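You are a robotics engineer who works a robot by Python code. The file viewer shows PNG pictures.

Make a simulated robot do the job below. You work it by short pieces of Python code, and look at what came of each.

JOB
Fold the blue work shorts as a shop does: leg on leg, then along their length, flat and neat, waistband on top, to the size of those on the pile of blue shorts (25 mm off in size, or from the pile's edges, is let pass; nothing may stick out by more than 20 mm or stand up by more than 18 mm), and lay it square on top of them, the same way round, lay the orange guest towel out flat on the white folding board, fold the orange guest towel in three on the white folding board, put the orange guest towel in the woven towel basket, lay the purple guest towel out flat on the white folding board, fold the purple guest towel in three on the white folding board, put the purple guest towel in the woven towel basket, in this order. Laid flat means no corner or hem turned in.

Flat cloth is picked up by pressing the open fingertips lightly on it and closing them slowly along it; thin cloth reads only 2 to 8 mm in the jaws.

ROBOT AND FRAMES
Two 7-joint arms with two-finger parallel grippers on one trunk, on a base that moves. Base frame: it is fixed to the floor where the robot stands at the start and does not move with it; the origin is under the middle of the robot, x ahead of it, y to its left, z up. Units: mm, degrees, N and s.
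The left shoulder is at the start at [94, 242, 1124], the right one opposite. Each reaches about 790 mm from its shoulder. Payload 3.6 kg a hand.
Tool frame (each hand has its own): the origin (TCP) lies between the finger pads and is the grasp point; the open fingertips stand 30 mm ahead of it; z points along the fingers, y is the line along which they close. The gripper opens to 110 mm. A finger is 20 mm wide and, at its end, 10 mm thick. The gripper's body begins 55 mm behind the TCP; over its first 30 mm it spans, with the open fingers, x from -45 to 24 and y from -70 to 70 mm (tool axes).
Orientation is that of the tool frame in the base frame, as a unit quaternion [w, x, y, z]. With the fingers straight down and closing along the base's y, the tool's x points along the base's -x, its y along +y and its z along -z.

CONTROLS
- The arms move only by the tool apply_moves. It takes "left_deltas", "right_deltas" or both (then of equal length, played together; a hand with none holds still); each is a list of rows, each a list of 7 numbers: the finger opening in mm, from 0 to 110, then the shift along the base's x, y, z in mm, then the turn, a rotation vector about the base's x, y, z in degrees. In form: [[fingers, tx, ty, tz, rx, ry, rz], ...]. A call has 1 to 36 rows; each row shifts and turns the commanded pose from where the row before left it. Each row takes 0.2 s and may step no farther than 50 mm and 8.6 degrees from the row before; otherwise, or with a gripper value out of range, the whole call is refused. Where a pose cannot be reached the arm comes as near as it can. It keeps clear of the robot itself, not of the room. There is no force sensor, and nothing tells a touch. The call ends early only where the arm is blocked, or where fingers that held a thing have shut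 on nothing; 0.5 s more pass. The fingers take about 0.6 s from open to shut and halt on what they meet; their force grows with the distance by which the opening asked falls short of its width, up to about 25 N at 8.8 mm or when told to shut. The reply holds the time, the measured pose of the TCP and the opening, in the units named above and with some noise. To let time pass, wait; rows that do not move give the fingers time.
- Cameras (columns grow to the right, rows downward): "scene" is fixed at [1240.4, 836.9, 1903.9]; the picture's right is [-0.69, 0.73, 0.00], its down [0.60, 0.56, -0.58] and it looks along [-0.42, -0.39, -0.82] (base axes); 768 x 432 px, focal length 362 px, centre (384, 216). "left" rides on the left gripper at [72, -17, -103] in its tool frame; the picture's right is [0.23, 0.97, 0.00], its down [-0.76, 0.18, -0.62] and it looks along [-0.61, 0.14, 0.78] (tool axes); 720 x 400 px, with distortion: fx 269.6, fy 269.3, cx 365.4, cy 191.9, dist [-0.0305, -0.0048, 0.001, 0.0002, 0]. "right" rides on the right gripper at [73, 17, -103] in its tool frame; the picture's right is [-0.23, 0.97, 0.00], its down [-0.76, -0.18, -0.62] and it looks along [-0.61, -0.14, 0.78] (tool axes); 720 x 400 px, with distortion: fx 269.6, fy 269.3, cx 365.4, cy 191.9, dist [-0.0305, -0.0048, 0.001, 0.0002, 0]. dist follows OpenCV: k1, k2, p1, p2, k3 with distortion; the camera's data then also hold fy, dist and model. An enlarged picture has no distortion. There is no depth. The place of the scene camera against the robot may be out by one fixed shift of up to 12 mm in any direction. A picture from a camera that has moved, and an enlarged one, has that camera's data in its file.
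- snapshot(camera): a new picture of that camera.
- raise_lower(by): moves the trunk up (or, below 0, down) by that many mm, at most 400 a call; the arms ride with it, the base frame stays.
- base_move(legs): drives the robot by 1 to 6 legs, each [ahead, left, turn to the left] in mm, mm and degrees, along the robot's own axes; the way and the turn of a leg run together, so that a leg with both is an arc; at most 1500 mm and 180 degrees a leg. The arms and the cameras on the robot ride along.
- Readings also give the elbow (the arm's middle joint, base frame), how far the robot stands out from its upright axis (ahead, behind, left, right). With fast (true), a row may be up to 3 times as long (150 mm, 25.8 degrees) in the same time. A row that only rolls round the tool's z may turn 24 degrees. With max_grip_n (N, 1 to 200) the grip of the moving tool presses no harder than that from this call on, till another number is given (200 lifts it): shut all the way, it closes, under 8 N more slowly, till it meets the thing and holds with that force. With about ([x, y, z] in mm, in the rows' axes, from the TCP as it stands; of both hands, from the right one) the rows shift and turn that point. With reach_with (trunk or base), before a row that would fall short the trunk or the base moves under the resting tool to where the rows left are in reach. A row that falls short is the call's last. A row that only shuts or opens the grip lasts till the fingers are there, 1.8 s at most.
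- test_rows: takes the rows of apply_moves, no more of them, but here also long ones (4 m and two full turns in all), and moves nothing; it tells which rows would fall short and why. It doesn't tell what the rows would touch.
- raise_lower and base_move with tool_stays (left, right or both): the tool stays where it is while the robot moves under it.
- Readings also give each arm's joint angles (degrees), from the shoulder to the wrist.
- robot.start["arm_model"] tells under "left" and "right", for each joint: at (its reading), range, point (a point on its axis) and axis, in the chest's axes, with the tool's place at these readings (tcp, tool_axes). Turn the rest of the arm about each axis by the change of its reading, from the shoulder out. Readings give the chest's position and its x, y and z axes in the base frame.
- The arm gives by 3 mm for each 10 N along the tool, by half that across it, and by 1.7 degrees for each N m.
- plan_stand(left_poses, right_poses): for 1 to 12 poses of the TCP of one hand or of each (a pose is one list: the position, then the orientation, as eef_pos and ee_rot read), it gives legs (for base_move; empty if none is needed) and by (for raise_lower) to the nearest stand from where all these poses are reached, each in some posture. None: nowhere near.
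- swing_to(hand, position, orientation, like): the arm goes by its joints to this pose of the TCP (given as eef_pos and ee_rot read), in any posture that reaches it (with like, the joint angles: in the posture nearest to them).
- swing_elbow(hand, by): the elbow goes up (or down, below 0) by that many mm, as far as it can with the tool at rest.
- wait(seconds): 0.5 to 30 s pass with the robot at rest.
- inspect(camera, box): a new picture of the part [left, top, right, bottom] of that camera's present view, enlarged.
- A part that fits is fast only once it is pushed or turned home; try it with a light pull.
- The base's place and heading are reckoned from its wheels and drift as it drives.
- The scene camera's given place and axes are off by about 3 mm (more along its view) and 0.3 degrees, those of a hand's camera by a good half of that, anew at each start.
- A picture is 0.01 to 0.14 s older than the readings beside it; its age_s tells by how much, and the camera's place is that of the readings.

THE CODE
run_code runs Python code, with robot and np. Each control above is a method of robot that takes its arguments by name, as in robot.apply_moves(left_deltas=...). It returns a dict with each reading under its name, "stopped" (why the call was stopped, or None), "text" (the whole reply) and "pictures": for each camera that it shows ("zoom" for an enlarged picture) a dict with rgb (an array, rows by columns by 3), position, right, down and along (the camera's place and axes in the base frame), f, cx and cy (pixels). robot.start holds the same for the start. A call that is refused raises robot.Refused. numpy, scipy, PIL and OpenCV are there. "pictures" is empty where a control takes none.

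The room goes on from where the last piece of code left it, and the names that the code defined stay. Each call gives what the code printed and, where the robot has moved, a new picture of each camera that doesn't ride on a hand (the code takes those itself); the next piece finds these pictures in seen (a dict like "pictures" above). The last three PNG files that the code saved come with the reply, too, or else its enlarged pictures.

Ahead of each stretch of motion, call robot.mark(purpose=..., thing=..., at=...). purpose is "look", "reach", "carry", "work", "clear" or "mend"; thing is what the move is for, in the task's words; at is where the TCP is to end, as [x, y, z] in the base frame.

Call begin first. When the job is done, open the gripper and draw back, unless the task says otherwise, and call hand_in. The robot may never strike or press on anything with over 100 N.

Request:
begin()

```text
The code runs in /workdir/runs/start0.
clock: 0.0
left_eef_pos: [330.8, 339.6, 1039.2]
left_ee_rot: [0.003, 0.003, 1.0, 0.001]
left_gripper_width: 110.0
left_joint angles: [158.4, 83.5, -123.8, 136.9, 154.5, -125.8, 97.6]
left_elbow: [140.1, 549.1, 1164.1]
right_eef_pos: [408.9, 35.8, 1081.2]
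right_ee_rot: [0.0, -0.001, 1.0, -0.001]
right_gripper_width: 110.0
right_joint angles: [130.4, 7.1, -93.6, 96.1, -95.4, 105.8, -126.0]
right_elbow: [370.0, -251.1, 1271.0]
trunk travel left (down, up): [-241.0, 523.0]
robot x, y, heading: [3.0, -0.1, 0.3]
stands out: [470.0, 270.0, 620.0, 310.0]
chest position: [74.7, 0.3, 1127.4]
chest axes: [[0.9785, 0.0, -0.2064], [0.0, 1.0, -0.0002], [0.2064, 0.0002, 0.9785]]
at 0 s; pictures: scene
```

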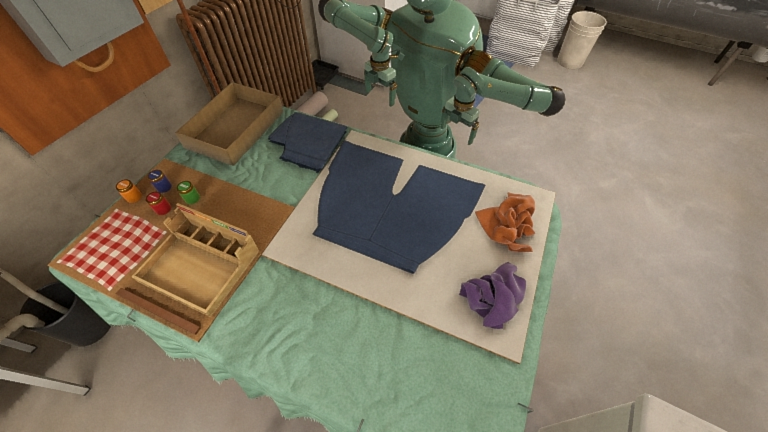

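```python
from PIL import Image
import cv2, json
print(robot.start.keys())
print(robot.start['text'])
print(json.dumps(robot.start['arm_model'],default=str))
S=robot.start['pictures']['scene']
print({k:v for k,v in S.items() if k!='rgb'})
L=robot.snapshot(camera='left')['pictures']; R=robot.snapshot(camera='right')['pictures']
print(L.keys(), R.keys())
L=L['left'];R=R['right']
print({k:v for k,v in L.items() if k!='rgb'})
Image.fromarray(L['rgb']).save('L.png');Image.fromarray(R['rgb']).save('R.png')
z=robot.inspect(camera='scene',box=[160,60,580,380])['pictures']['zoom']
print({k:v for k,v in z.items() if k!='rgb'},z['rgb'].shape)
Image.fromarray(z['rgb']).save('Z.png')
```

```text
dict_keys(['stopped', 'text', 'clock', 'left_eef_pos', 'left_ee_rot', 'left_gripper_width', 'left_joint angles', 'left_elbow', 'right_eef_pos', 'right_ee_rot', 'right_gripper_width', 'right_joint angles', 'right_elbow', 'trunk travel left (down, up)', 'robot x, y, heading', 'stands out', 'chest position', 'chest axes', 'pictures', 'arm_model'])
clock: 0.0
left_eef_pos: [330.8, 339.6, 1039.2]
left_ee_rot: [0.003, 0.003, 1.0, 0.001]
left_gripper_width: 110.0
left_joint angles: [158.4, 83.5, -123.8, 136.9, 154.5, -125.8, 97.6]
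left_elbow: [140.1, 549.1, 1164.1]
right_eef_pos: [408.9, 35.8, 1081.2]
right_ee_rot: [0.0, -0.001, 1.0, -0.001]
right_gripper_width: 110.0
right_joint angles: [130.4, 7.1, -93.6, 96.1, -95.4, 105.8, -126.0]
right_elbow: [370.0, -251.1, 1271.0]
trunk travel left (down, up): [-241.0, 523.0]
robot x, y, heading: [3.0, -0.1, 0.3]
stands out: [470.0, 270.0, 620.0, 310.0]
chest position: [74.7, 0.3, 1127.4]
chest axes: [[0.9785, 0.0, -0.2064], [0.0, 1.0, -0.0002], [0.2064, 0.0002, 0.9785]]
{"left": {"at": [158.45, 83.45, -123.76, 136.88, 154.49, -125.81, 97.61], "range": [[-66.0, 170.0], [-23.0, 147.0], [-147.0, 147.0], [2.0, 144.0], [-164.0, 164.0], [-164.0, 164.0], [-172.0, 172.0]], "point": [[19.4, 173.5, 0.2], [19.4, 241.5, 0.2], [23.3, 334.5, 10.2], [56.3, 548.7, 49.8], [123.5, 493.7, 92.4], [227.3, 338.9, 152.7], [239.0, 339.0, 99.0]], "axis": [[0.0, -1.0, -0.0002], [-0.9303, -0.0001, 0.3669], [-0.0418, -0.9935, -0.1063], [0.5708, 0.0636, -0.8186], [-0.53, 0.79, -0.3082], [-0.945, 0.1181, 0.3049], [-0.2143, -0.0013, 0.9768]], "slides": [false, false, false, false, false, false, false], "tcp": [268.0, 339.2, -32.8], "tool_axes": [[-0.9768, 0.0047, -0.2143], [0.0043, 1.0, 0.0023], [0.2143, 0.0013, -0.9768]]}, "right": {"at": [130.35, 7.08, -93.56, 96.14, -95.45, 105.83, -126.04], "range": [[-66.0, 170.0], [-23.0, 147.0], [-147.0, 147.0], [2.0, 144.0], [-164.0, 164.0], [-164.0, 164.0], [-172.0, 172.0]], "point": [[19.4, -173.9, 0.1], [19.4, -241.9, 0.1], [90.1, -253.5, 60.3], [259.1, -251.5, 201.7], [286.3, -160.0, 217.1], [296.5, 35.4, 209.9], [307.9, 35.4, 156.1]], "axis": [[0.0, -1.0, -0.0002], [0.6479, 0.0002, -0.7617], [0.7559, -0.1233, 0.6429], [-0.6408, 0.0614, 0.7652], [0.0522, 0.998, -0.0364], [-0.5815, 0.5084, -0.6351], [0.2077, -0.0008, -0.9782]], "slides": [false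, false, false, false, false, false, false], "tcp": [336.0, 35.3, 24.1], "tool_axes": [[-0.9782, -0.001, -0.2077], [-0.0008, 1.0, -0.001], [0.2077, -0.0008, -0.9782]]}}
{'position': array([1240.4,  836.9, 1903.9]), 'right': array([-0.6855,  0.7281,  0.    ]), 'down': array([ 0.5954,  0.5606, -0.5755]), 'along': array([-0.419 , -0.3945, -0.8178]), 'f': 361.9, 'cx': 384.0, 'cy': 216.0, 'age_s': 0.043}
dict_keys(['left']) dict_keys(['right'])
{'position': array([ 257.1,  322.7, 1141. ]), 'right': array([-2.230e-01,  9.748e-01,  1.000e-04]), 'down': array([0.7583, 0.1735, 0.6283]), 'along': array([ 0.6126,  0.1403, -0.7779]), 'f': 269.6, 'cx': 365.4, 'cy': 191.9, 'fy': 269.3, 'dist': array([-0.0305, -0.0048,  0.001 ,  0.0002,  0.    ]), 'model': 'radial', 'age_s': 0.036}
{'position': array([1240.4,  836.9, 1903.9]), 'right': array([-0.6855,  0.7281,  0.    ]), 'down': array([ 0.5954,  0.5606, -0.5755]), 'along': array([-0.419 , -0.3945, -0.8178]), 'f': 488.5, 'cx': 402.9, 'cy': 210.6, 'age_s': 0.043} (432, 768, 3)
at 0 s; pictures: L.png, R.png, Z.png
```

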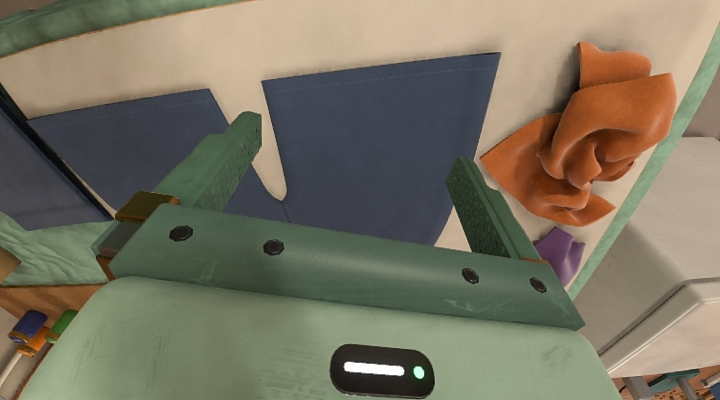

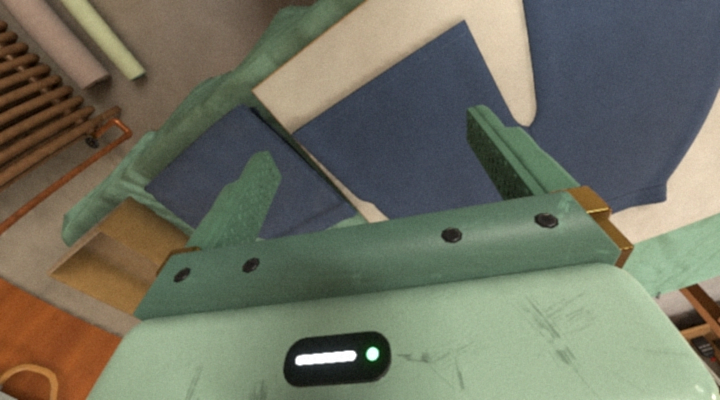

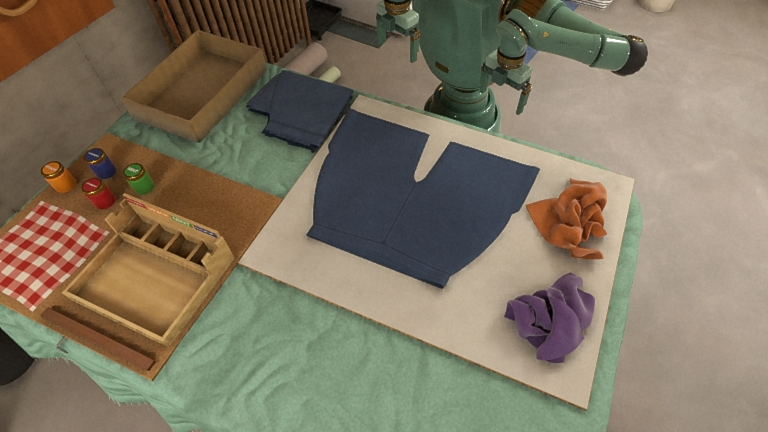

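```python
def zoom(cam,box,name=None):
    z=robot.inspect(camera=cam,box=list(box))['pictures']['zoom']
    if name: Image.fromarray(z['rgb']).save(name)
    return z
Zp=zoom('scene',[250,100,378,172],'Zp.png')
Zs=zoom('scene',[290,130,530,280],'Zs.png')
Zt=zoom('scene',[420,180,600,340],'Zt.png')
```

```text
at 0 s; pictures: Zp.png, Zs.png, Zt.png
```

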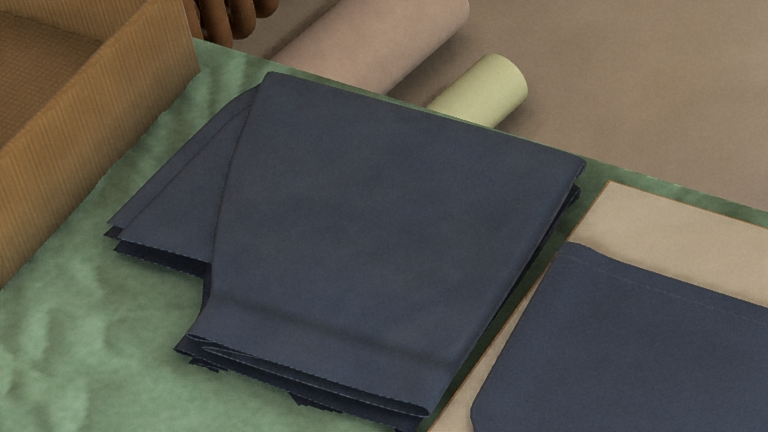

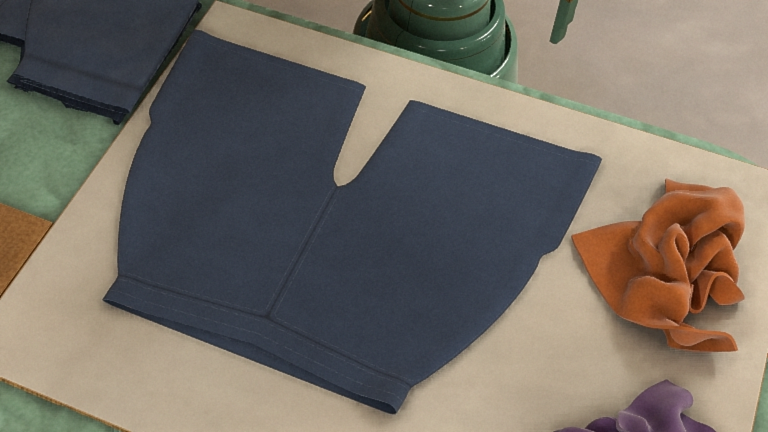

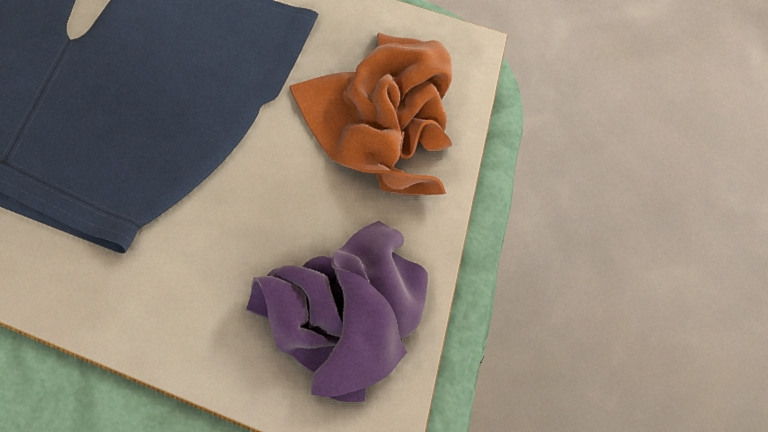

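```python
def ray(c,u,v):
    if 'dist' in c and c.get('dist') is not None:
        K=np.array([[c['f'],0,c['cx']],[0,c.get('fy',c['f']),c['cy']],[0,0,1.]])
        x,y=cv2.undistortPoints(np.array([[[u,v]]],float),K,np.array(c['dist'],float))[0,0]
    else:
        x=(u-c['cx'])/c['f'];y=(v-c['cy'])/c.get('fy',c['f'])
    d=np.array(c['along'])+x*np.array(c['right'])+y*np.array(c['down'])
    return np.array(c['position'],float),d/np.linalg.norm(d)
def onz(c,u,v,z):
    o,d=ray(c,u,v); return o+d*(z-o[2])/d[2]
def tri(*obs):
    A=np.zeros((3,3));b=np.zeros(3);rs=[]
    for c,u,v in obs:
        o,d=ray(c,u,v);M=np.eye(3)-np.outer(d,d);A+=M;b+=M@o;rs.append((o,M))
    p=np.linalg.solve(A,b)
    return p.round(1),[round(float(np.linalg.norm(M@(p-o))),1) for o,M in rs]
def proj(c,P):
    P=np.asarray(P,float)-np.array(c['position'])
    x=P@np.array(c['right']);y=P@np.array(c['down']);z=P@np.array(c['along'])
    x=x/z;y=y/z
    if 'dist' in c and c.get('dist') is not None:
        k1,k2,p1,p2,k3=c['dist'];r2=x*x+y*y;k=1+k1*r2+k2*r2*r2+k3*r2**3
        x,y=x*k+2*p1*x*y+p2*(r2+2*x*x),y*k+p1*(r2+2*y*y)+2*p2*x*y
    return c['cx']+c['f']*x,c['cy']+c.get('fy',c['f'])*y
np.set_printoptions(suppress=True,precision=1)
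print('left hem outer',tri((Zs,601,157),(L,501,52.5)))
print('left hem inner',tri((Zs,412,100),(L,262,80)))
print('right hem inner',tri((Zs,365,85),(L,209,88.5),(R,464,20)))
print('right hem outer',tri((Zs,197,30),(L,27,120),(R,293,134)))
print('crotch',tri((Zs,339,186),(L,283,200),(R,528,126)))
print('orange corner',tri((Zs,572,236),(L,480,158)))
print('board corner',tri((Zp,609,181),(R,252,91)))
print('waist left',tri((Zs,396,413),(R,666,201)))
```

```text
left hem outer (array([286.9, 492.1, 799. ]), [0.5, 0.5])
left hem inner (array([380.9, 225.7, 796.4]), [5.7, 5.7])
right hem inner (array([403.2, 160.2, 798.7]), [4.2, 5.7, 4.5])
right hem outer (array([496.1, -99.3, 805.2]), [5.7, 6.5, 2.2])
crotch (array([569.5, 258.3, 797.4]), [3.9, 6.2, 3.8])
orange corner (array([425.1, 539.2, 796.9]), [2.0, 2.0])
board corner (array([ 422.3, -137.1,  786.2]), [1.1, 1.1])
waist left (array([779.5, 542.9, 808.8]), [1.4, 1.4])
at 0 s; pictures: none, as the robot has not moved
```

```python
def projN(c,P):
    P=P-np.array(c['position'])
    x=P@np.array(c['right']);y=P@np.array(c['down']);z=P@np.array(c['along'])
    x=x/z;y=y/z
    if 'dist' in c and c.get('dist') is not None:
        k1,k2,p1,p2,k3=c['dist'];r2=x*x+y*y;k=1+k1*r2+k2*r2*r2+k3*r2**3
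        bad=(r2>4)|(z<=0)
        x,y=x*k+2*p1*x*y+p2*(r2+2*x*x),y*k+p1*(r2+2*y*y)+2*p2*x*y
        x=np.where(bad,1e3,x)
    return c['cx']+c['f']*x,c['cy']+c.get('fy',c['f'])*y
def ortho(cams,xr,yr,z,s=1.0,name=None,grid=50,gain=1.0,pts=None):
    # picture as the robot sees: up = +x, left = +y
    xs=np.arange(xr[1],xr[0],-1/s);ys=np.arange(yr[1],yr[0],-1/s)
    Y,X=np.meshgrid(ys,xs);P=np.stack([X,Y,np.full_like(X,z)],-1)
    out=np.zeros(X.shape+(3,),np.uint8)
    for c in cams:
        u,v=projN(c,P);h,w=c['rgb'].shape[:2]
        m=(u>=0)&(u<=w-1)&(v>=0)&(v<=h-1)
        im=cv2.remap(np.ascontiguousarray(c['rgb']),u.astype(np.float32),v.astype(np.float32),cv2.INTER_CUBIC)
        out[m]=im[m]
    raw=out.copy()
    out=np.clip(out.astype(float)*gain,0,255).astype(np.uint8)
    if grid:
        ov=out.copy()
        for x in range(int(np.ceil(xr[0]/grid))*grid,int(xr[1])+1,grid):
            r=int(round((xr[1]-x)*s));cv2.line(ov,(0,r),(out.shape[1],r),(255,255,0),1)
        for y in range(int(np.ceil(yr[0]/grid))*grid,int(yr[1])+1,grid):
            cc=int(round((yr[1]-y)*s));cv2.line(ov,(cc,0),(cc,out.shape[0]),(255,255,0),1)
        out=cv2.addWeighted(ov,0.25,out,0.75,0)
        for x in range(int(np.ceil(xr[0]/grid))*grid,int(xr[1])+1,grid):
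            cv2.putText(out,str(x),(2,int((xr[1]-x)*s)+4),0,0.4,(255,255,255),1,cv2.LINE_AA)
        for y in range(int(np.ceil(yr[0]/grid))*grid,int(yr[1])+1,grid):
            cv2.putText(out,str(y),(int((yr[1]-y)*s)-12,12),0,0.4,(255,255,255),1,cv2.LINE_AA)
    if pts is not None:
        for p in pts: cv2.circle(out,(int(round((yr[1]-p[1])*s)),int(round((xr[1]-p[0])*s))),3,(255,0,0),-1)
    if name: Image.fromarray(out).save(name)
    return raw
def tiles(xr,yr,z,w=170):
    cs=np.array([[x,y,z] for x in xr for y in yr],float)
    u,v=projN(S,cs);u0,u1,v0,v1=max(u.min()-4,0),min(u.max()+4,768),max(v.min()-4,0),min(v.max()+4,432)
    h=w*432/768
    nu=int(np.ceil((u1-u0)/(w-6)));nv=int(np.ceil((v1-v0)/(h-6)))
    out=[]
    for i in range(nu):
        for j in range(nv):
            a=min(u0+i*(w-6),768-w);b=min(v0+j*(h-6),432-h)
            out.append(zoom('scene',[int(a),int(b),int(a+w),int(b+h)]))
    return out
T0=tiles((200,1050),(-750,850),797,w=200)
print(len(T0))
ortho([S]+T0,(100,1100),(-800,900),797,s=0.85,name='O.png',gain=1.3,grid=100);
```

```text
12
at 0 s; pictures: O.png
```

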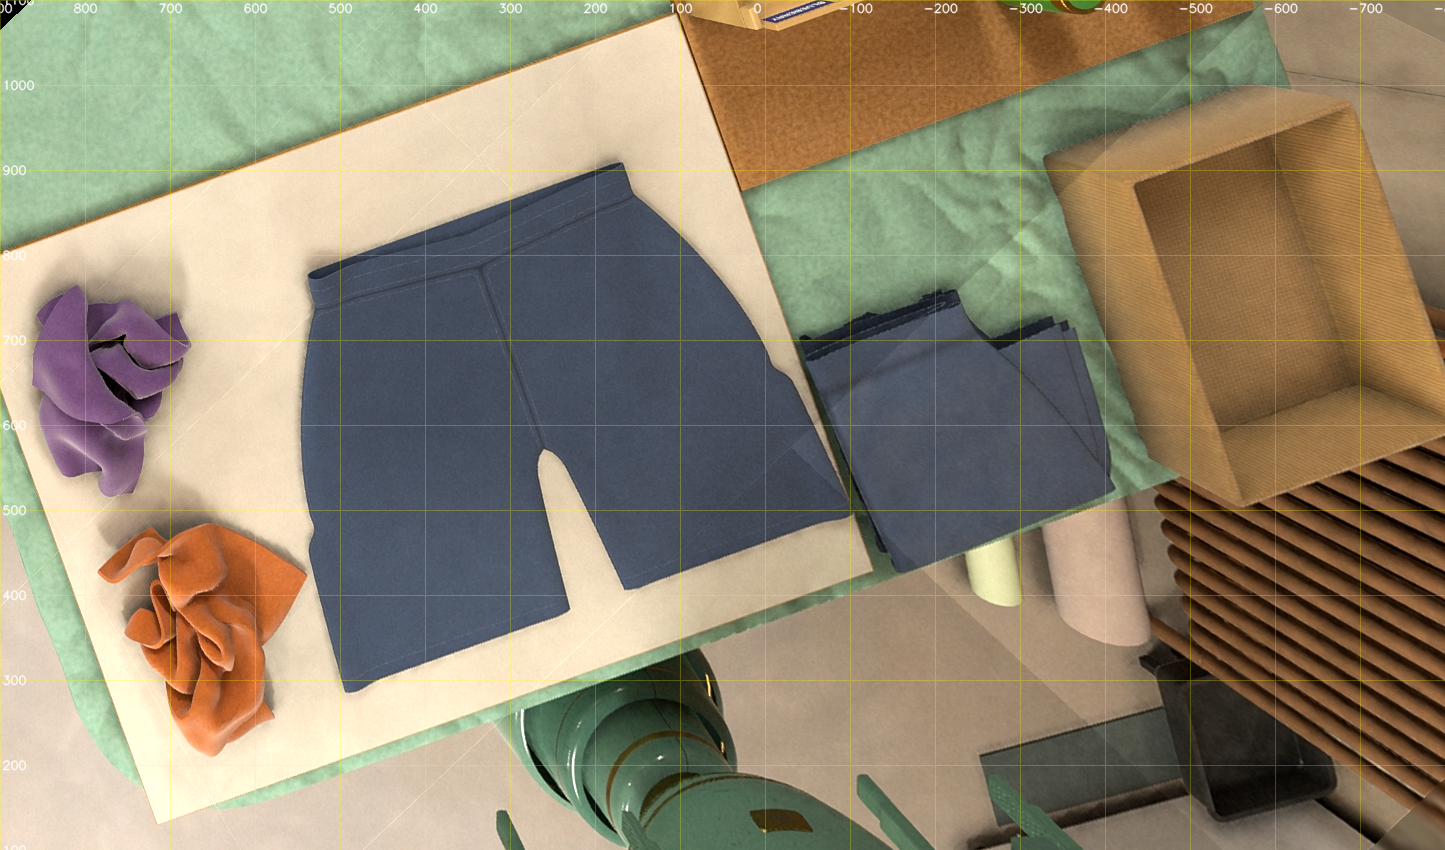

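```python
TH=np.radians(19.4)
A_=np.array([np.cos(TH),np.sin(TH),0]);B_=np.array([-np.sin(TH),np.cos(TH),0]);Z_=np.array([0,0,1.])
MT=np.stack([A_,B_,Z_],1)   # table -> base
def W(p): return np.asarray(p,float)@MT.T
def Tb(p): return np.asarray(p,float)@MT
def orthoT(cams,ar,br,z,s=1.0,name=None,grid=50,gain=1.0,pts=None,polys=None):
    c2=[]
    for c in cams:
        d=dict(c)
        for k in('position','right','down','along'): d[k]=Tb(c[k])
        c2.append(d)
    raw=ortho(c2,ar,br,z,s,name,grid,gain,pts)
    if polys is not None and name:
        im=np.array(Image.open(name))
        for p in polys:
            q=np.array([[(br[1]-b)*s,(ar[1]-a)*s] for a,b in np.array(p)[:,:2]]).round().astype(np.int32)
            cv2.polylines(im,[q],True,(255,60,60),1,cv2.LINE_AA)
        Image.fromarray(im).save(name)
    return raw
def tilesT(ar,br,z,w=140):
    cs=W([[x,y,z] for x in ar for y in br])
    u,v=projN(S,cs);u0,u1,v0,v1=max(u.min()-4,0),min(u.max()+4,768),max(v.min()-4,0),min(v.max()+4,432)
    h=w*432/768
    nu=int(np.ceil((u1-u0)/(w-6)));nv=int(np.ceil((v1-v0)/(h-6)))
    out=[]
    for i in range(nu):
        for j in range(nv):
            a=min(u0+i*(w-6),768-w);b=min(v0+j*(h-6),432-h)
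            out.append(zoom('scene',[int(a),int(b),int(a+w),int(b+h)]))
    return out
orthoT([S]+T0,(300,1100),(-1050,720),797,s=0.85,name='O.png',gain=1.3,grid=50);
Zp2=zoom('scene',[262,105,358,175])
im=np.clip(255*(Zp2['rgb']/255.)**0.55*1.15,0,255).astype(np.uint8)
Image.fromarray(im).resize((1536,864),Image.BICUBIC).save('Zp.png')
zoom('scene',[300,0,600,180],'Zr.png');
```

```text
at 0 s; pictures: O.png, Zp.png, Zr.png
```

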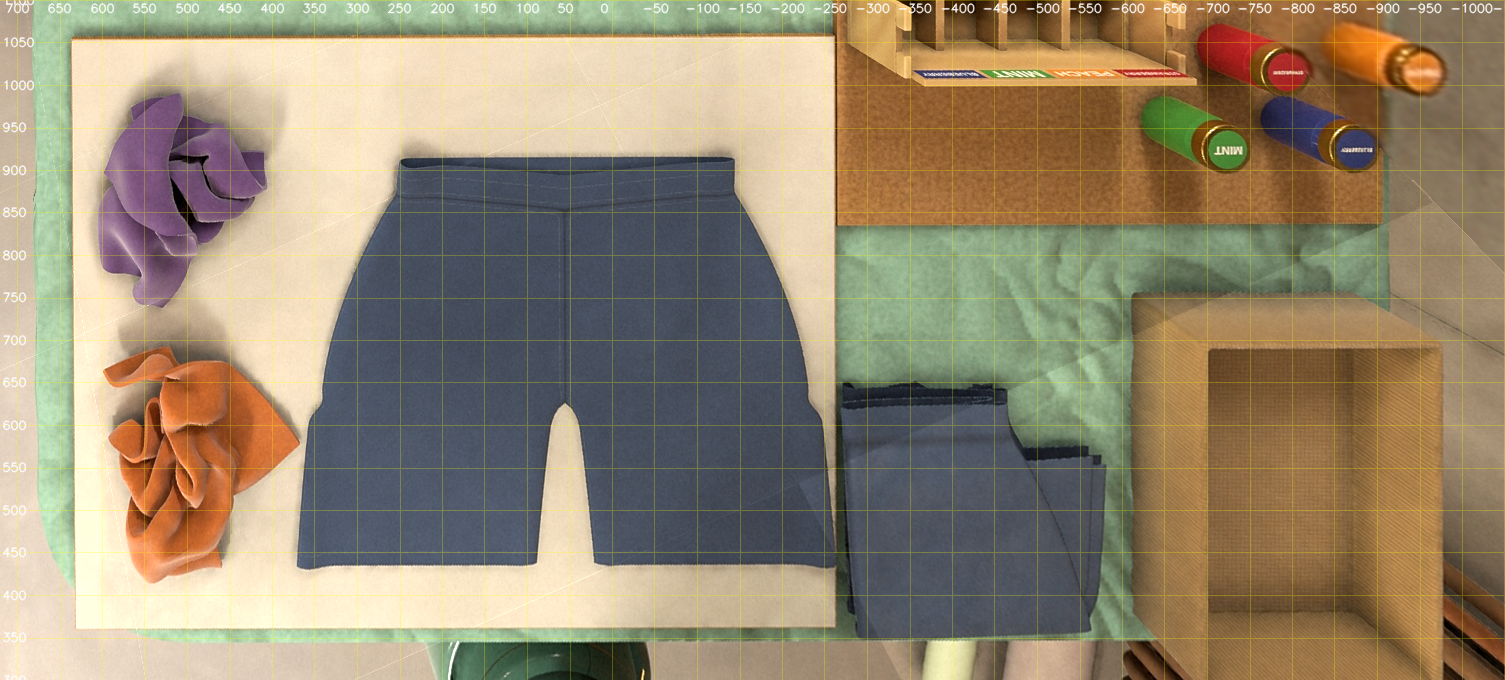

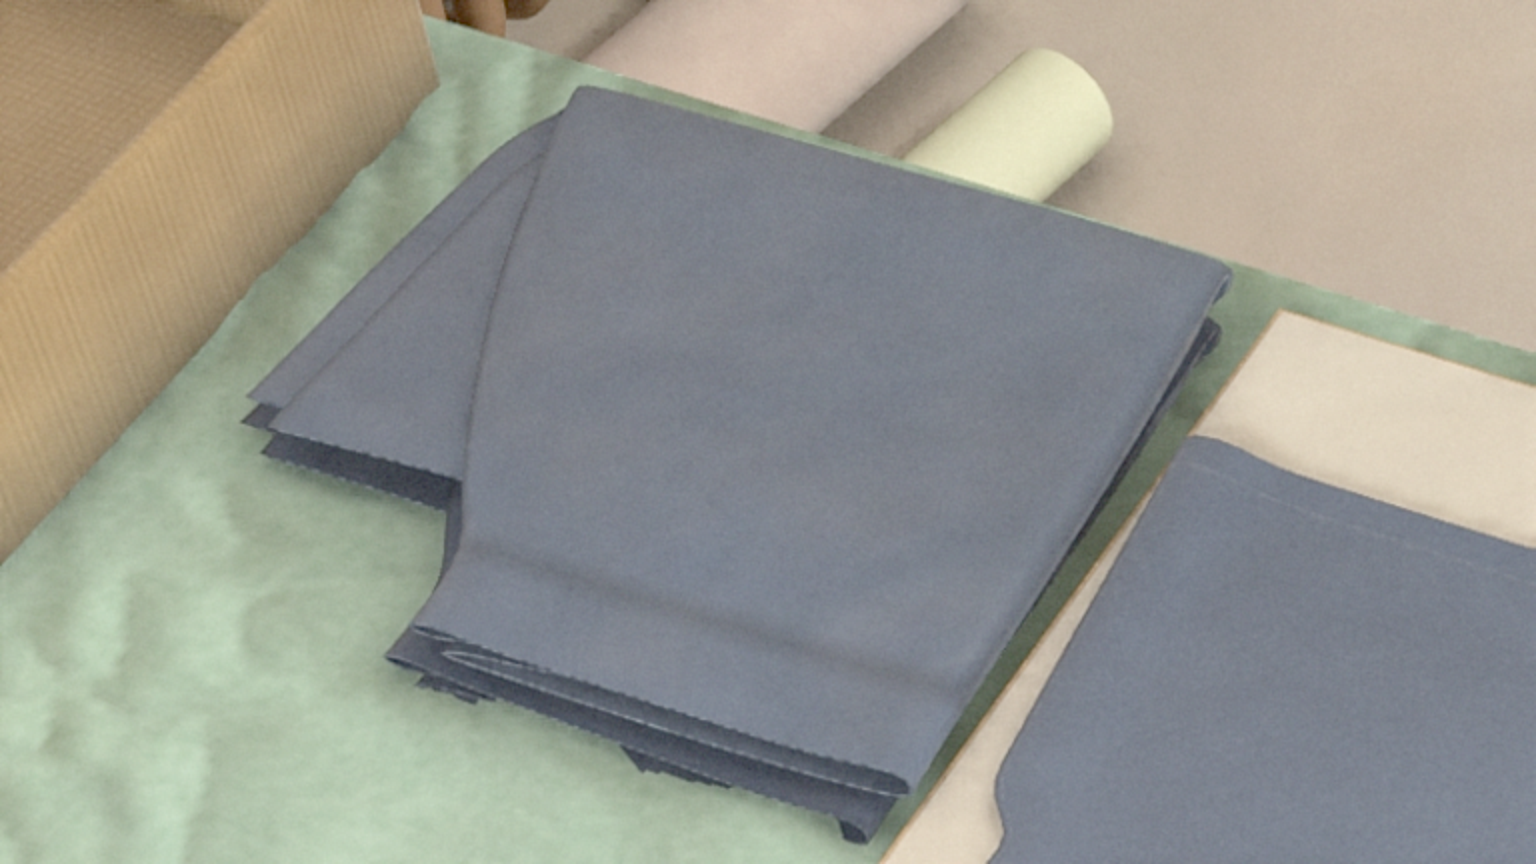

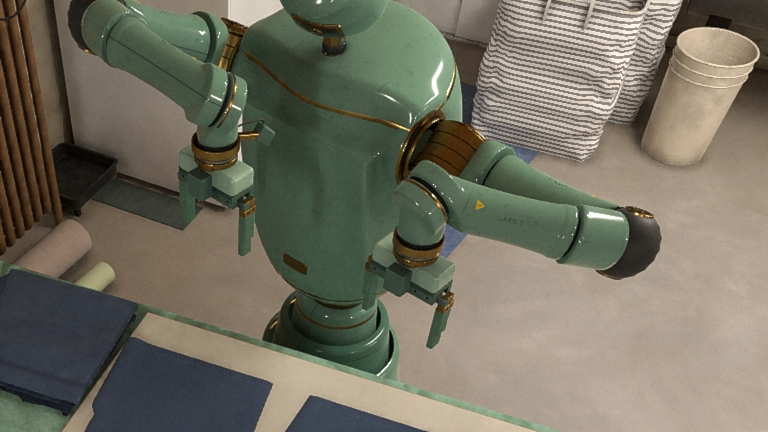

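```python
ZR=zoom('right',[130,80,400,250])
Image.fromarray(np.clip(255*(ZR['rgb']/255.)**0.6,0,255).astype(np.uint8)).resize((1440,800),Image.BICUBIC).save('ZR.png'); print(ZR['rgb'].shape)
from scipy.spatial.transform import Rotation as Rot
def q2R(q): return Rot.from_quat([q[1],q[2],q[3],q[0]])
def R2q(r):
    x,y,z,w=r.as_quat(); return [float(w),float(x),float(y),float(z)]
R0=Rot.from_matrix(np.diag([-1.,1,-1]))
def ori(yaw=0,tilt=0,tdir=0):
    # yaw: about z in table axes (0: closing along b, camera on robot's side); tilt: fingers lean to direction tdir (deg, table axes)
    r=Rot.from_euler('z',np.degrees(TH)+yaw,degrees=True)*R0
    ax=W([np.sin(np.radians(tdir)),-np.cos(np.radians(tdir)),0])
    return Rot.from_rotvec(ax*np.radians(tilt))*r
def pose(p,r): return [float(v) for v in W(p)]+R2q(r)
print(ori(0,20,0).as_matrix()[:,2].round(2).tolist())
for tilt in (0,20,35):
    r=robot.plan_stand(left_poses=[pose([460,340,827],ori(0)),pose([460,-230,840],ori(0)),pose([460,55,1050],ori(0))],right_poses=[pose([885,230,827],ori(0,tilt)),pose([885,-120,840],ori(0,tilt)),pose([885,55,1000],ori(0,tilt))])
    print(tilt,r['text'])
    r=robot.plan_stand(right_poses=[pose([460,340,827],ori(0)),pose([460,-230,840],ori(0)),pose([460,55,1050],ori(0))],left_poses=[pose([885,230,827],ori(0,tilt)),pose([885,-120,840],ori(0,tilt)),pose([885,55,1000],ori(0,tilt))])
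    print(tilt,r['text'])
```

```text
(399, 720, 3)
[0.32, 0.11, -0.94]
0 legs: None
by: None
0 legs: None
by: None
20 legs: None
by: None
20 legs: None
by: None
35 legs: None
by: None
35 legs: None
by: None
at 0 s; pictures: scene, ZR.png
```

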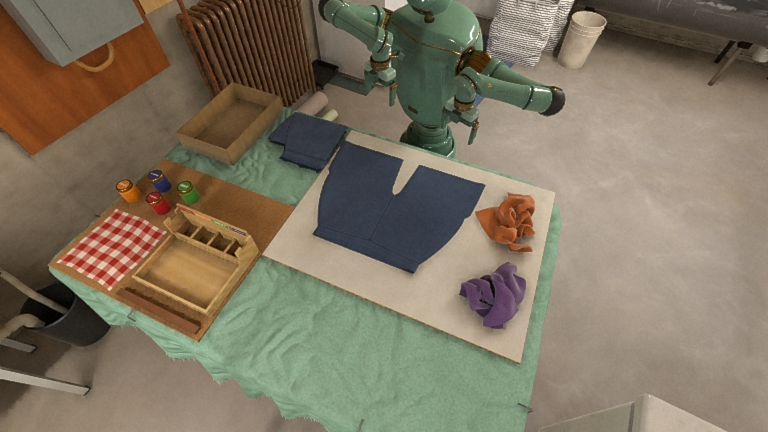

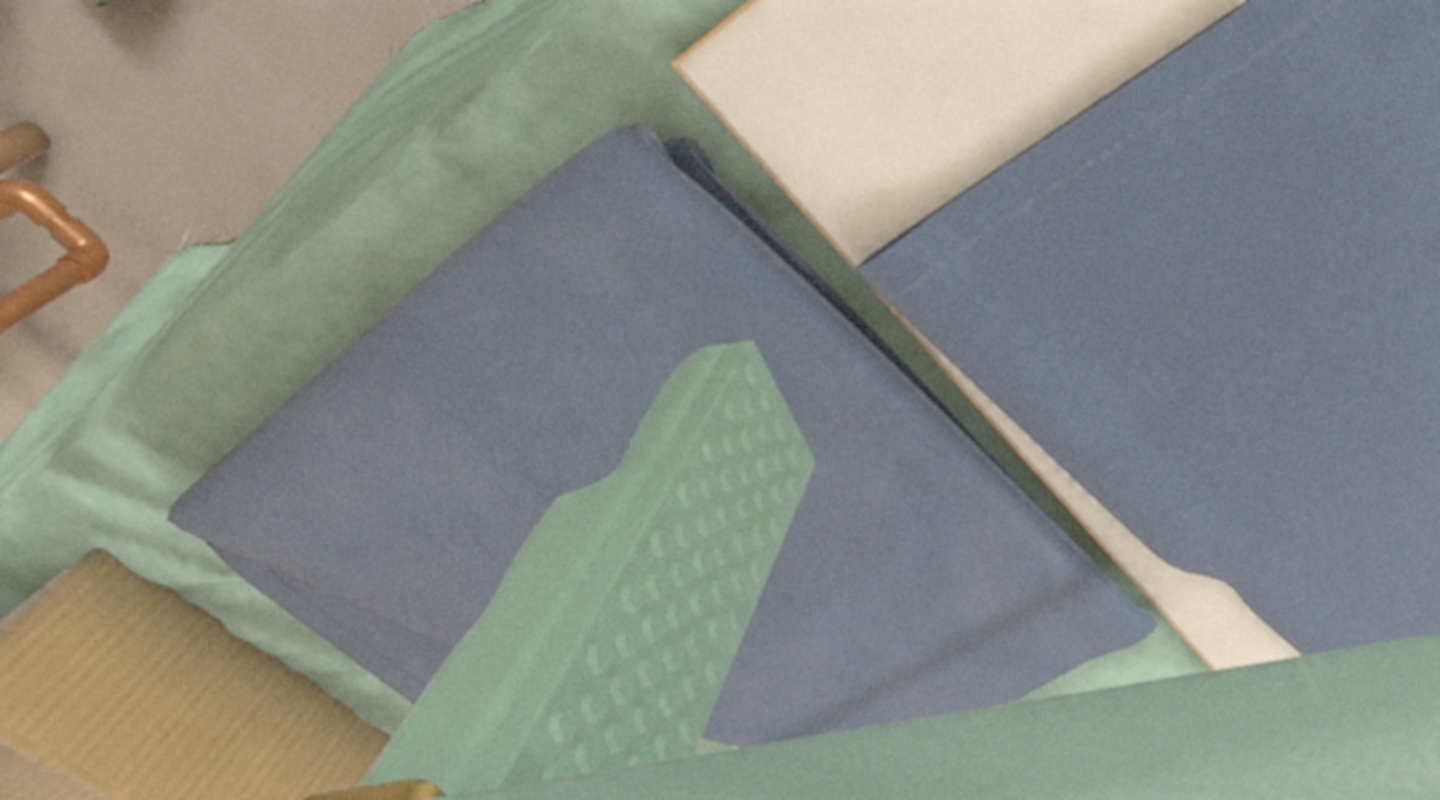

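```python
def triT(*o):
    p,e=tri(*o); return Tb(p).round(1),e
print('pile near right',triT((Zp2,578/2,88/2),(ZR,168/2,516/2)))
print('pile near left',triT((Zp2,1231/2,268/2),(ZR,645/2,126/2)))
print('pile far left',triT((Zp2,910/2,785/2),(ZR,1155/2,622/2)))
print('board corner',triT((Zp2,1281/2,311/2),(ZR,674/2,64/2)))
print('hem corner',triT((Zp2,1192/2,437/2),(ZR,857/2,266/2)))
for nm,l,r_ in [('start',[([460,340,827],ori(0))],[([885,230,827],ori(0,20))]),
 ('start2',[([885,230,827],ori(0,20))],[([460,340,827],ori(0))]),
 ('end',[([460,-230,827],ori(0))],[([885,-120,827],ori(0,20))]),
 ('end2',[([885,-120,827],ori(0,20))],[([460,-230,827],ori(0))]),
 ('far only',[([885,230,827],ori(0,0))],[([885,-120,827],ori(0,0))]),
 ('far only t20',[([885,230,827],ori(0,20))],[([885,-120,827],ori(0,20))]),
 ('far only t40',[([885,230,827],ori(0,40))],[([885,-120,827],ori(0,40))]),
 ]:
    r=robot.plan_stand(left_poses=[pose(*x) for x in l],right_poses=[pose(*x) for x in r_]);print(nm,r['text'].replace('\n',' '))
```

```text
pile near right (array([ 367.6, -557.1,  806.5]), [2.5, 2.5])
pile near left (array([ 360.1, -283. ,  806.4]), [0.3, 0.3])
pile far left (array([ 625.7, -266.9,  802.5]), [0.1, 0.1])
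board corner (array([ 352.4, -269.8,  785.8]), [1.3, 1.3])
hem corner (array([ 434.2, -263. ,  796.3]), [1.4, 1.4])
start legs: None by: None
start2 legs: [[225.0, 1050.0, 0.0], [0.0, 0.0, -90.0]] by: -100.0
end legs: None by: None
end2 legs: [[75.0, 0.0, 0.0], [0.0, 0.0, -30.0]] by: -100.0
far only legs: None by: None
far only t20 legs: None by: None
far only t40 legs: None by: None
at 0 s; pictures: scene
```

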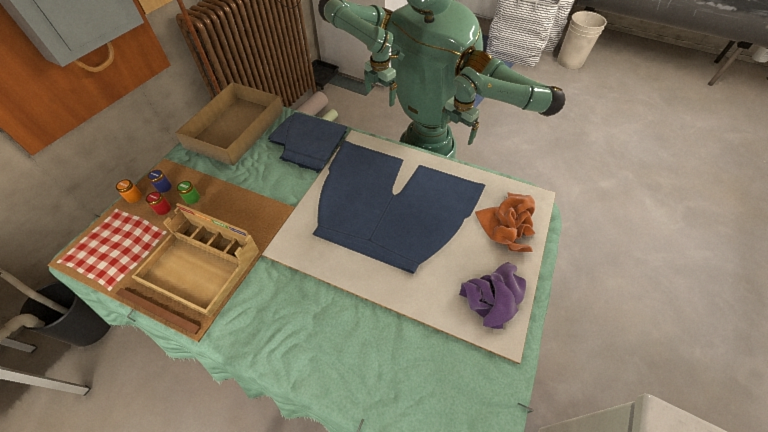

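```python
ST=dict(robot.start)
def cur(h): return np.array(ST[h+'_eef_pos'],float),q2R(ST[h+'_ee_rot'])
def longrow(h,p,r,g=110):
    p0,r0=cur(h); return [[g]+[float(v) for v in (W(p)-p0)]+[float(v) for v in np.degrees((r*r0.inv()).as_rotvec())]]
for p,r in [([885,230,827],ori(0,30)),([885,55,827],ori(0,45)),([750,100,827],ori(0,0)),([800,100,827],ori(0,30))]:
    print(p,robot.test_rows(left_deltas=longrow('left',p,r))['text'])
for a in (650,700,750,800,850,885):
    for t in (0,20,40):
        r=robot.plan_stand(left_poses=[pose([a,230,827],ori(0,t))]);print(a,t,r['text'].replace('\n',' '))
```

```text
[885, 230, 827] left hand would fall short: row 1 (row 1: the arm is stretched; short by 39.0 mm and 3.0 degrees; the last pose is in reach with the trunk moved by -200.0 mm; with reach_with the robot looks for a place from which the rows are in reach)
[885, 55, 827] left hand would fall short: row 1 (row 1: the arm is stretched; short by 20.0 mm and 2.0 degrees; the last pose is in reach with the trunk moved by -100.0 mm; with reach_with the robot looks for a place from which the rows are in reach)
[750, 100, 827] every row is in reach
[800, 100, 827] every row is in reach
650 0 legs: [] by: -100.0
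650 20 legs: [] by: 0.0
650 40 legs: [] by: 0.0
700 0 legs: [[75.0, 0.0, 0.0]] by: 0.0
700 20 legs: [] by: 0.0
700 40 legs: [] by: 0.0
750 0 legs: [[75.0, 0.0, 0.0]] by: -100.0
750 20 legs: [] by: -100.0
750 40 legs: [] by: 0.0
800 0 legs: [[75.0, 0.0, 0.0], [0.0, 0.0, -15.0]] by: -100.0
800 20 legs: [[75.0, 0.0, 0.0]] by: -100.0
800 40 legs: [] by: -100.0
850 0 legs: [[0.0, 150.0, 0.0], [0.0, 0.0, -30.0]] by: -200.0
850 20 legs: [[75.0, 0.0, 0.0], [0.0, 0.0, -15.0]] by: -100.0
850 40 legs: [] by: -200.0
885 0 legs: [[0.0, 150.0, 0.0], [0.0, 0.0, -30.0]] by: -200.0
885 20 legs: [[0.0, 150.0, 0.0], [0.0, 0.0, -30.0]] by: -200.0
885 40 legs: [[75.0, 0.0, 0.0]] by: -100.0
at 0 s; pictures: scene
```

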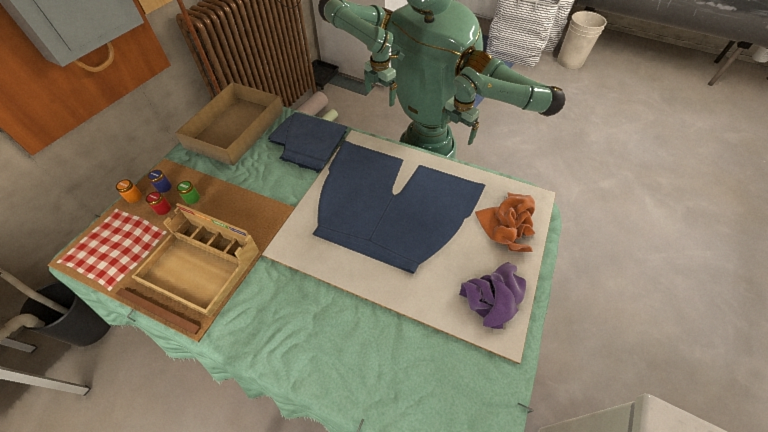

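```python
Lz=[zoom('left',b) for b in ([0,0,360,200],[180,0,540,200],[360,0,720,200],[180,100,540,300],[360,100,720,300])]
Rz=[zoom('right',b) for b in ([180,0,540,200],[360,0,720,200],[360,100,720,300],[100,60,460,260])]
ar,br=(320,760),(-330,680)
o1=orthoT([S]+T0,ar,br,790,1.4,'o1.png',gain=1.2);o2=orthoT([L]+Lz,ar,br,790,1.4,'o2.png',gain=1.2);o3=orthoT([R]+Rz,ar,br,790,1.4,'o3.png',gain=1.2)
```

```text
at 0 s; pictures: o1.png, o2.png, o3.png
```

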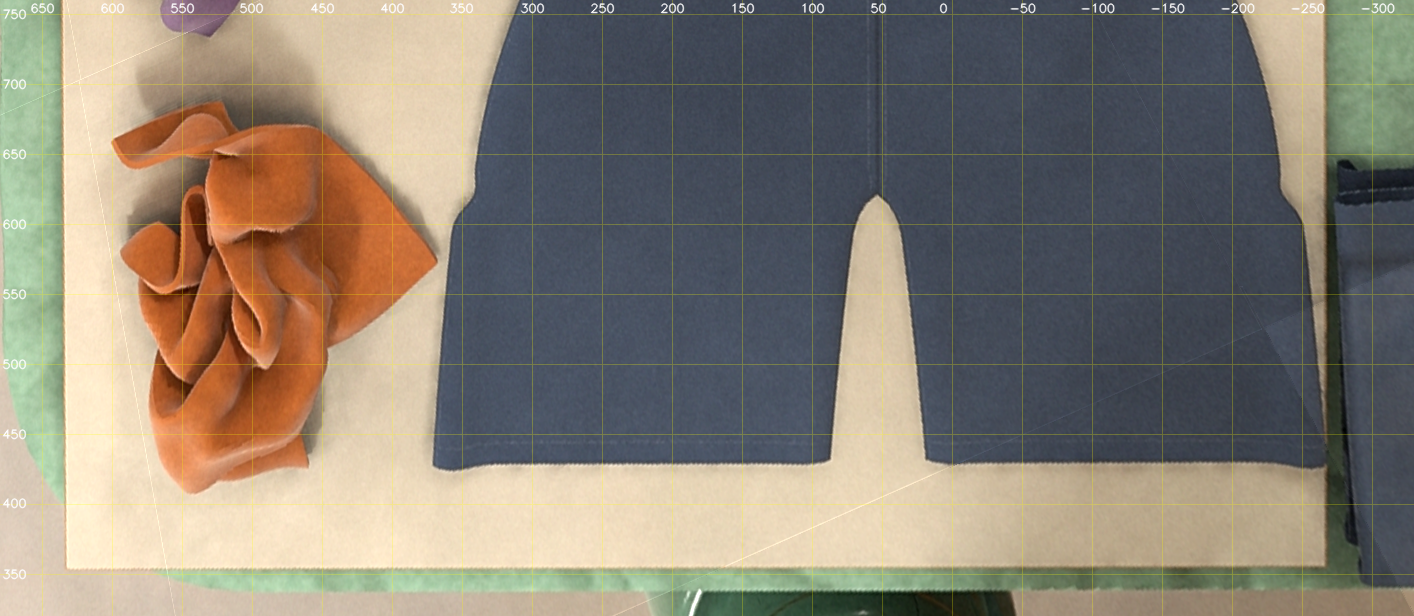

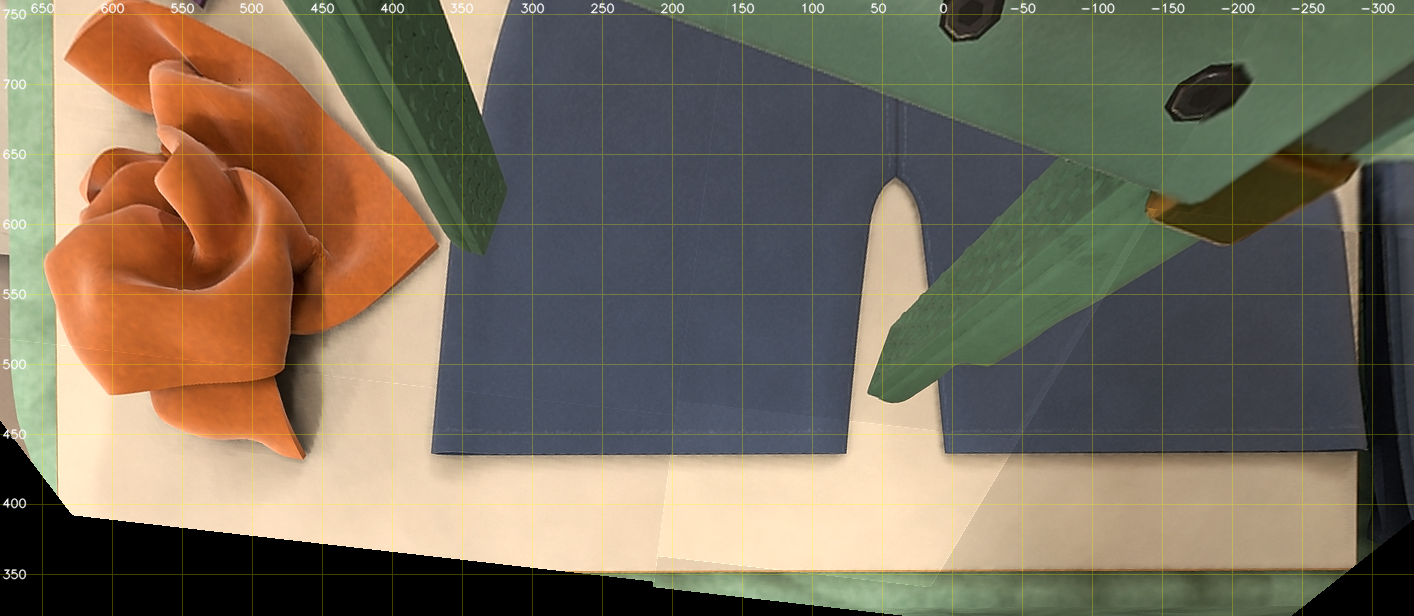

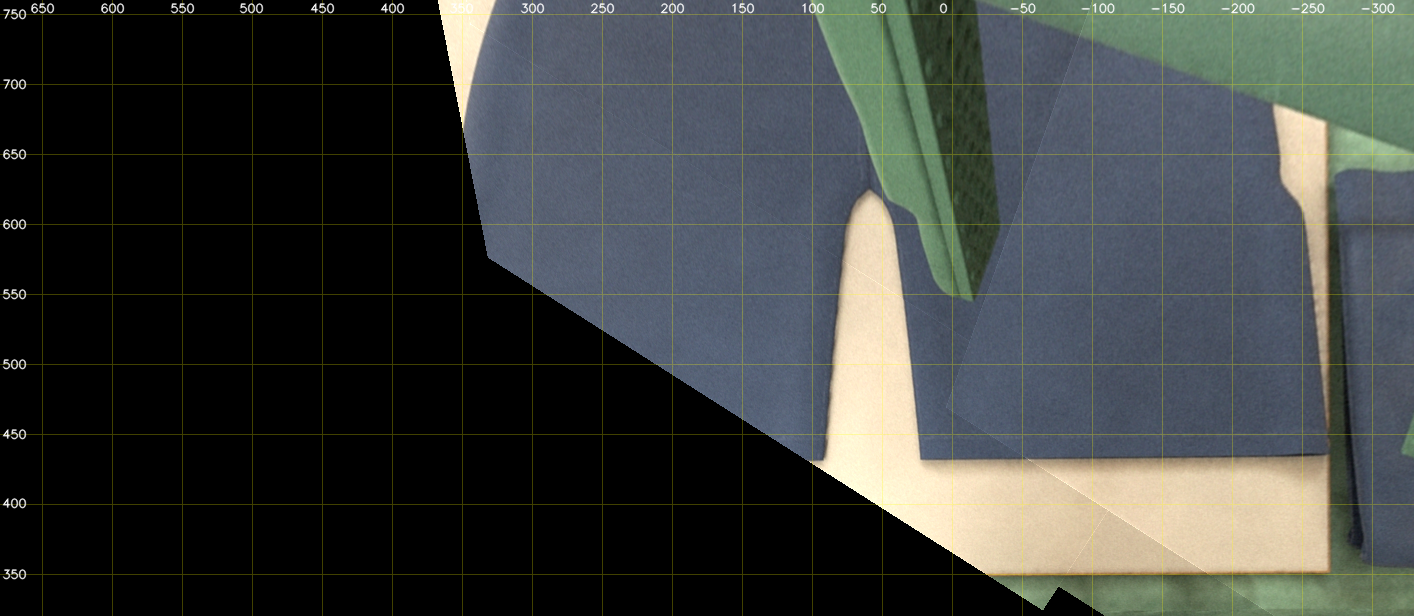

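```python
import time
from scipy.optimize import least_squares
from scipy.spatial.transform import Slerp,RotationSpline
from scipy.interpolate import PchipInterpolator,CubicSpline
AM=robot.start['arm_model']
def rod(ax,t):
    K=np.array([[0,-ax[2],ax[1]],[ax[2],0,-ax[0]],[-ax[1],ax[0],0]]);return np.eye(3)+np.sin(t)*K+(1-np.cos(t))*K@K
def fk(h,q):
    m=AM[h];Rm=np.eye(3);t=np.zeros(3);pts=[]
    for i in range(7):
        p=np.array(m['point'][i]);ax=np.array(m['axis'][i]);ax=ax/np.linalg.norm(ax)
        pts.append(Rm@p+t)
        Ri=rod(ax,np.radians(q[i]-m['at'][i]));t=t+Rm@(p-Ri@p);Rm=Rm@Ri
    return Rm@np.array(m['tcp'])+t,Rm@np.array(m['tool_axes']).T,np.array(pts)
def chest_at(a,b,psi,dz=0):
    # chest pose in base frame for robot at table (a,b), heading psi (table axes)
    Rz=Rot.from_euler('z',psi+np.degrees(TH),degrees=True).as_matrix()
    tilt=11.9-dz*0.025
    return W([a,b,0])+Rz@np.array([72-dz*0.18,0,1127.4+dz]),Rz@Rot.from_euler('y',tilt,degrees=True).as_matrix()
def chest_now(): return np.array(ST['chest position']),np.array(ST['chest axes']).T
def ik(h,ch,p,r,q0):
    c,Rc=ch;pt=Rc.T@(W(p)-c);Rt=Rc.T@r.as_matrix();rg=np.array(AM[h]['range'])
    q0=np.clip(q0,rg[:,0]+2.1,rg[:,1]-2.1)
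    def f(q):
        pp,RR,_=fk(h,q)
        return np.r_[pp-pt,200*Rot.from_matrix(RR@Rt.T).as_rotvec(),0.01*(q-q0)]
    s=least_squares(f,q0,bounds=(rg[:,0]+2,rg[:,1]-2),max_nfev=60)
    pts=fk(h,s.x)[2]
    return s.x,np.linalg.norm(s.fun[:6]),Tb(Rc@pts[3]+c),pts[3]
def lean(yaw=0,fa=0,fb=0):
    # hand yawed about z; fingers lean fa deg toward +a, then fb deg toward +b
    r=Rot.from_euler('z',np.degrees(TH)+yaw,degrees=True)*R0
    return Rot.from_rotvec(A_*np.radians(fb))*Rot.from_rotvec(-B_*np.radians(fa))*r
def chk(h,ch,seq,q=None):
    q=np.array(ST[h+'_joint angles']) if q is None else q
    for p,r in seq:
        q,e,el,elc=ik(h,ch,p,r,q);print(h[0],np.round(p),'err %.0f'%e,q.round(0),'elb',el.round(0),'inchest',elc.round(0))
    return q
for st in [(60,220,-19.4,-100),(60,230,-28,-100)]:
    print(st);ch=chest_at(*st)
    ql=chk('left',ch,[([700,240,950],lean(0,10)),([880,240,827],lean(0,20)),([880,55,990],lean(0,25))])
    qr=chk('right',ch,[([460,200,1000],lean(0,0)),([462,355,827],lean(0,0)),([462,55,1090],lean(0,0))])
    ch=chest_at(60,-150,st[2],-100)
    chk('left',ch,[([880,55,990],lean(0,25)),([880,-125,835],lean(0,25,30))],ql)
    chk('right',ch,[([462,55,1090],lean(0,0)),([462,-240,835],lean(0,0,30))],qr)
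```

```text
(60, 220, -19.4, -100)
l [700 240 950] err 0 [ 134.   37. -113.   88.  134.  -99.   96.] elb [ 521.  490. 1143.] inchest [219. 408. 175.]
l [880 240 827] err 0 [ 108.   14. -114.   26.  123.  -78.   54.] elb [ 551.  357. 1029.] inchest [317. 293.  83.]
l [880  55 990] err 54 [116.  -7. -91.  11. 102. -84.  63.] elb [ 502.  247. 1083.] inchest [294. 172. 133.]
r [ 460  200 1000] err 0 [ 135.   -7.  -90.   86.  -94.  108. -141.] elb [ 352.  -68. 1181.] inchest [ 234. -175.  218.]
r [462 355 827] err 57 [ 102.  -21.  -90.   83. -122.   95. -124.] elb [ 393.   -6. 1011.] inchest [ 294. -103.   59.]
r [ 462   55 1090] err 0 [ 138.   14.  -84.   89. -103.  130. -166.] elb [ 307. -175. 1198.] inchest [ 223. -291.  233.]
l [880  55 990] err 20 [ 119.   22.  -87.    4.  113. -101.   32.] elb [ 546.   30. 1102.] inchest [280. 332. 149.]
l [ 880 -125  835] err 7 [ 102.    0. -108.   11.   96.  -91.   56.] elb [ 528.  -87. 1003.] inchest [326. 215.  58.]
r [ 462   55 1090] err 104 [ 155.  -21.  -90.   69.  -64.   83. -133.] elb [ 295. -342. 1241.] inchest [ 136. -103.  256.]
r [ 462 -240  835] err 0 [ 122.   17. -114.  111.  -76.   47. -133.] elb [ 339. -575. 1105.] inchest [ 285. -308.  153.]
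(60, 230, -28, -100)
l [700 240 950] err 0 [ 139.   50. -117.   97.  134. -102.  102.] elb [ 541.  500. 1136.] inchest [174. 464. 157.]
l [880 240 827] err 0 [ 113.   35. -116.   51.  116.  -76.   66.] elb [ 581.  404. 1052.] inchest [273. 399.  96.]
l [880  55 990] err 30 [117.   1. -91.  11. 104. -91.  65.] elb [ 528.  228. 1089.] inchest [299. 218. 140.]
r [ 460  200 1000] err 0 [ 136.  -16.  -89.   77.  -93.  109. -150.] elb [ 314.  -50. 1178.] inchest [ 220. -128.  212.]
r [462 355 827] err 90 [ 100.  -21.  -90.   88. -122.   88. -125.] elb [ 355.  -43. 1002.] inchest [ 296. -103.   50.]
r [ 462   55 1090] err 5 [ 145.    5.  -93.   81.  -90.  118. -170.] elb [ 254. -145. 1226.] inchest [ 200. -240.  256.]
l [880  55 990] err 38 [ 122.   33.  -91.    4.  117. -106.   31.] elb [ 571.   18. 1106.] inchest [254. 389. 147.]
l [ 880 -125  835] err 0 [ 107.   26. -108.   45.   96. -101.   76.] elb [ 580.  -27. 1027.] inchest [302. 353.  77.]
r [ 462   55 1090] err 135 [ 162.  -21.  -90.   75.  -53.   71. -134.] elb [ 239. -362. 1261.] inchest [ 105. -103.  268.]
r [ 462 -240  835] err 0 [ 125.    4. -116.  101.  -62.   46. -146.] elb [ 308. -549. 1120.] inchest [ 284. -236.  168.]
at 0 s; pictures: none, as the robot has not moved
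```

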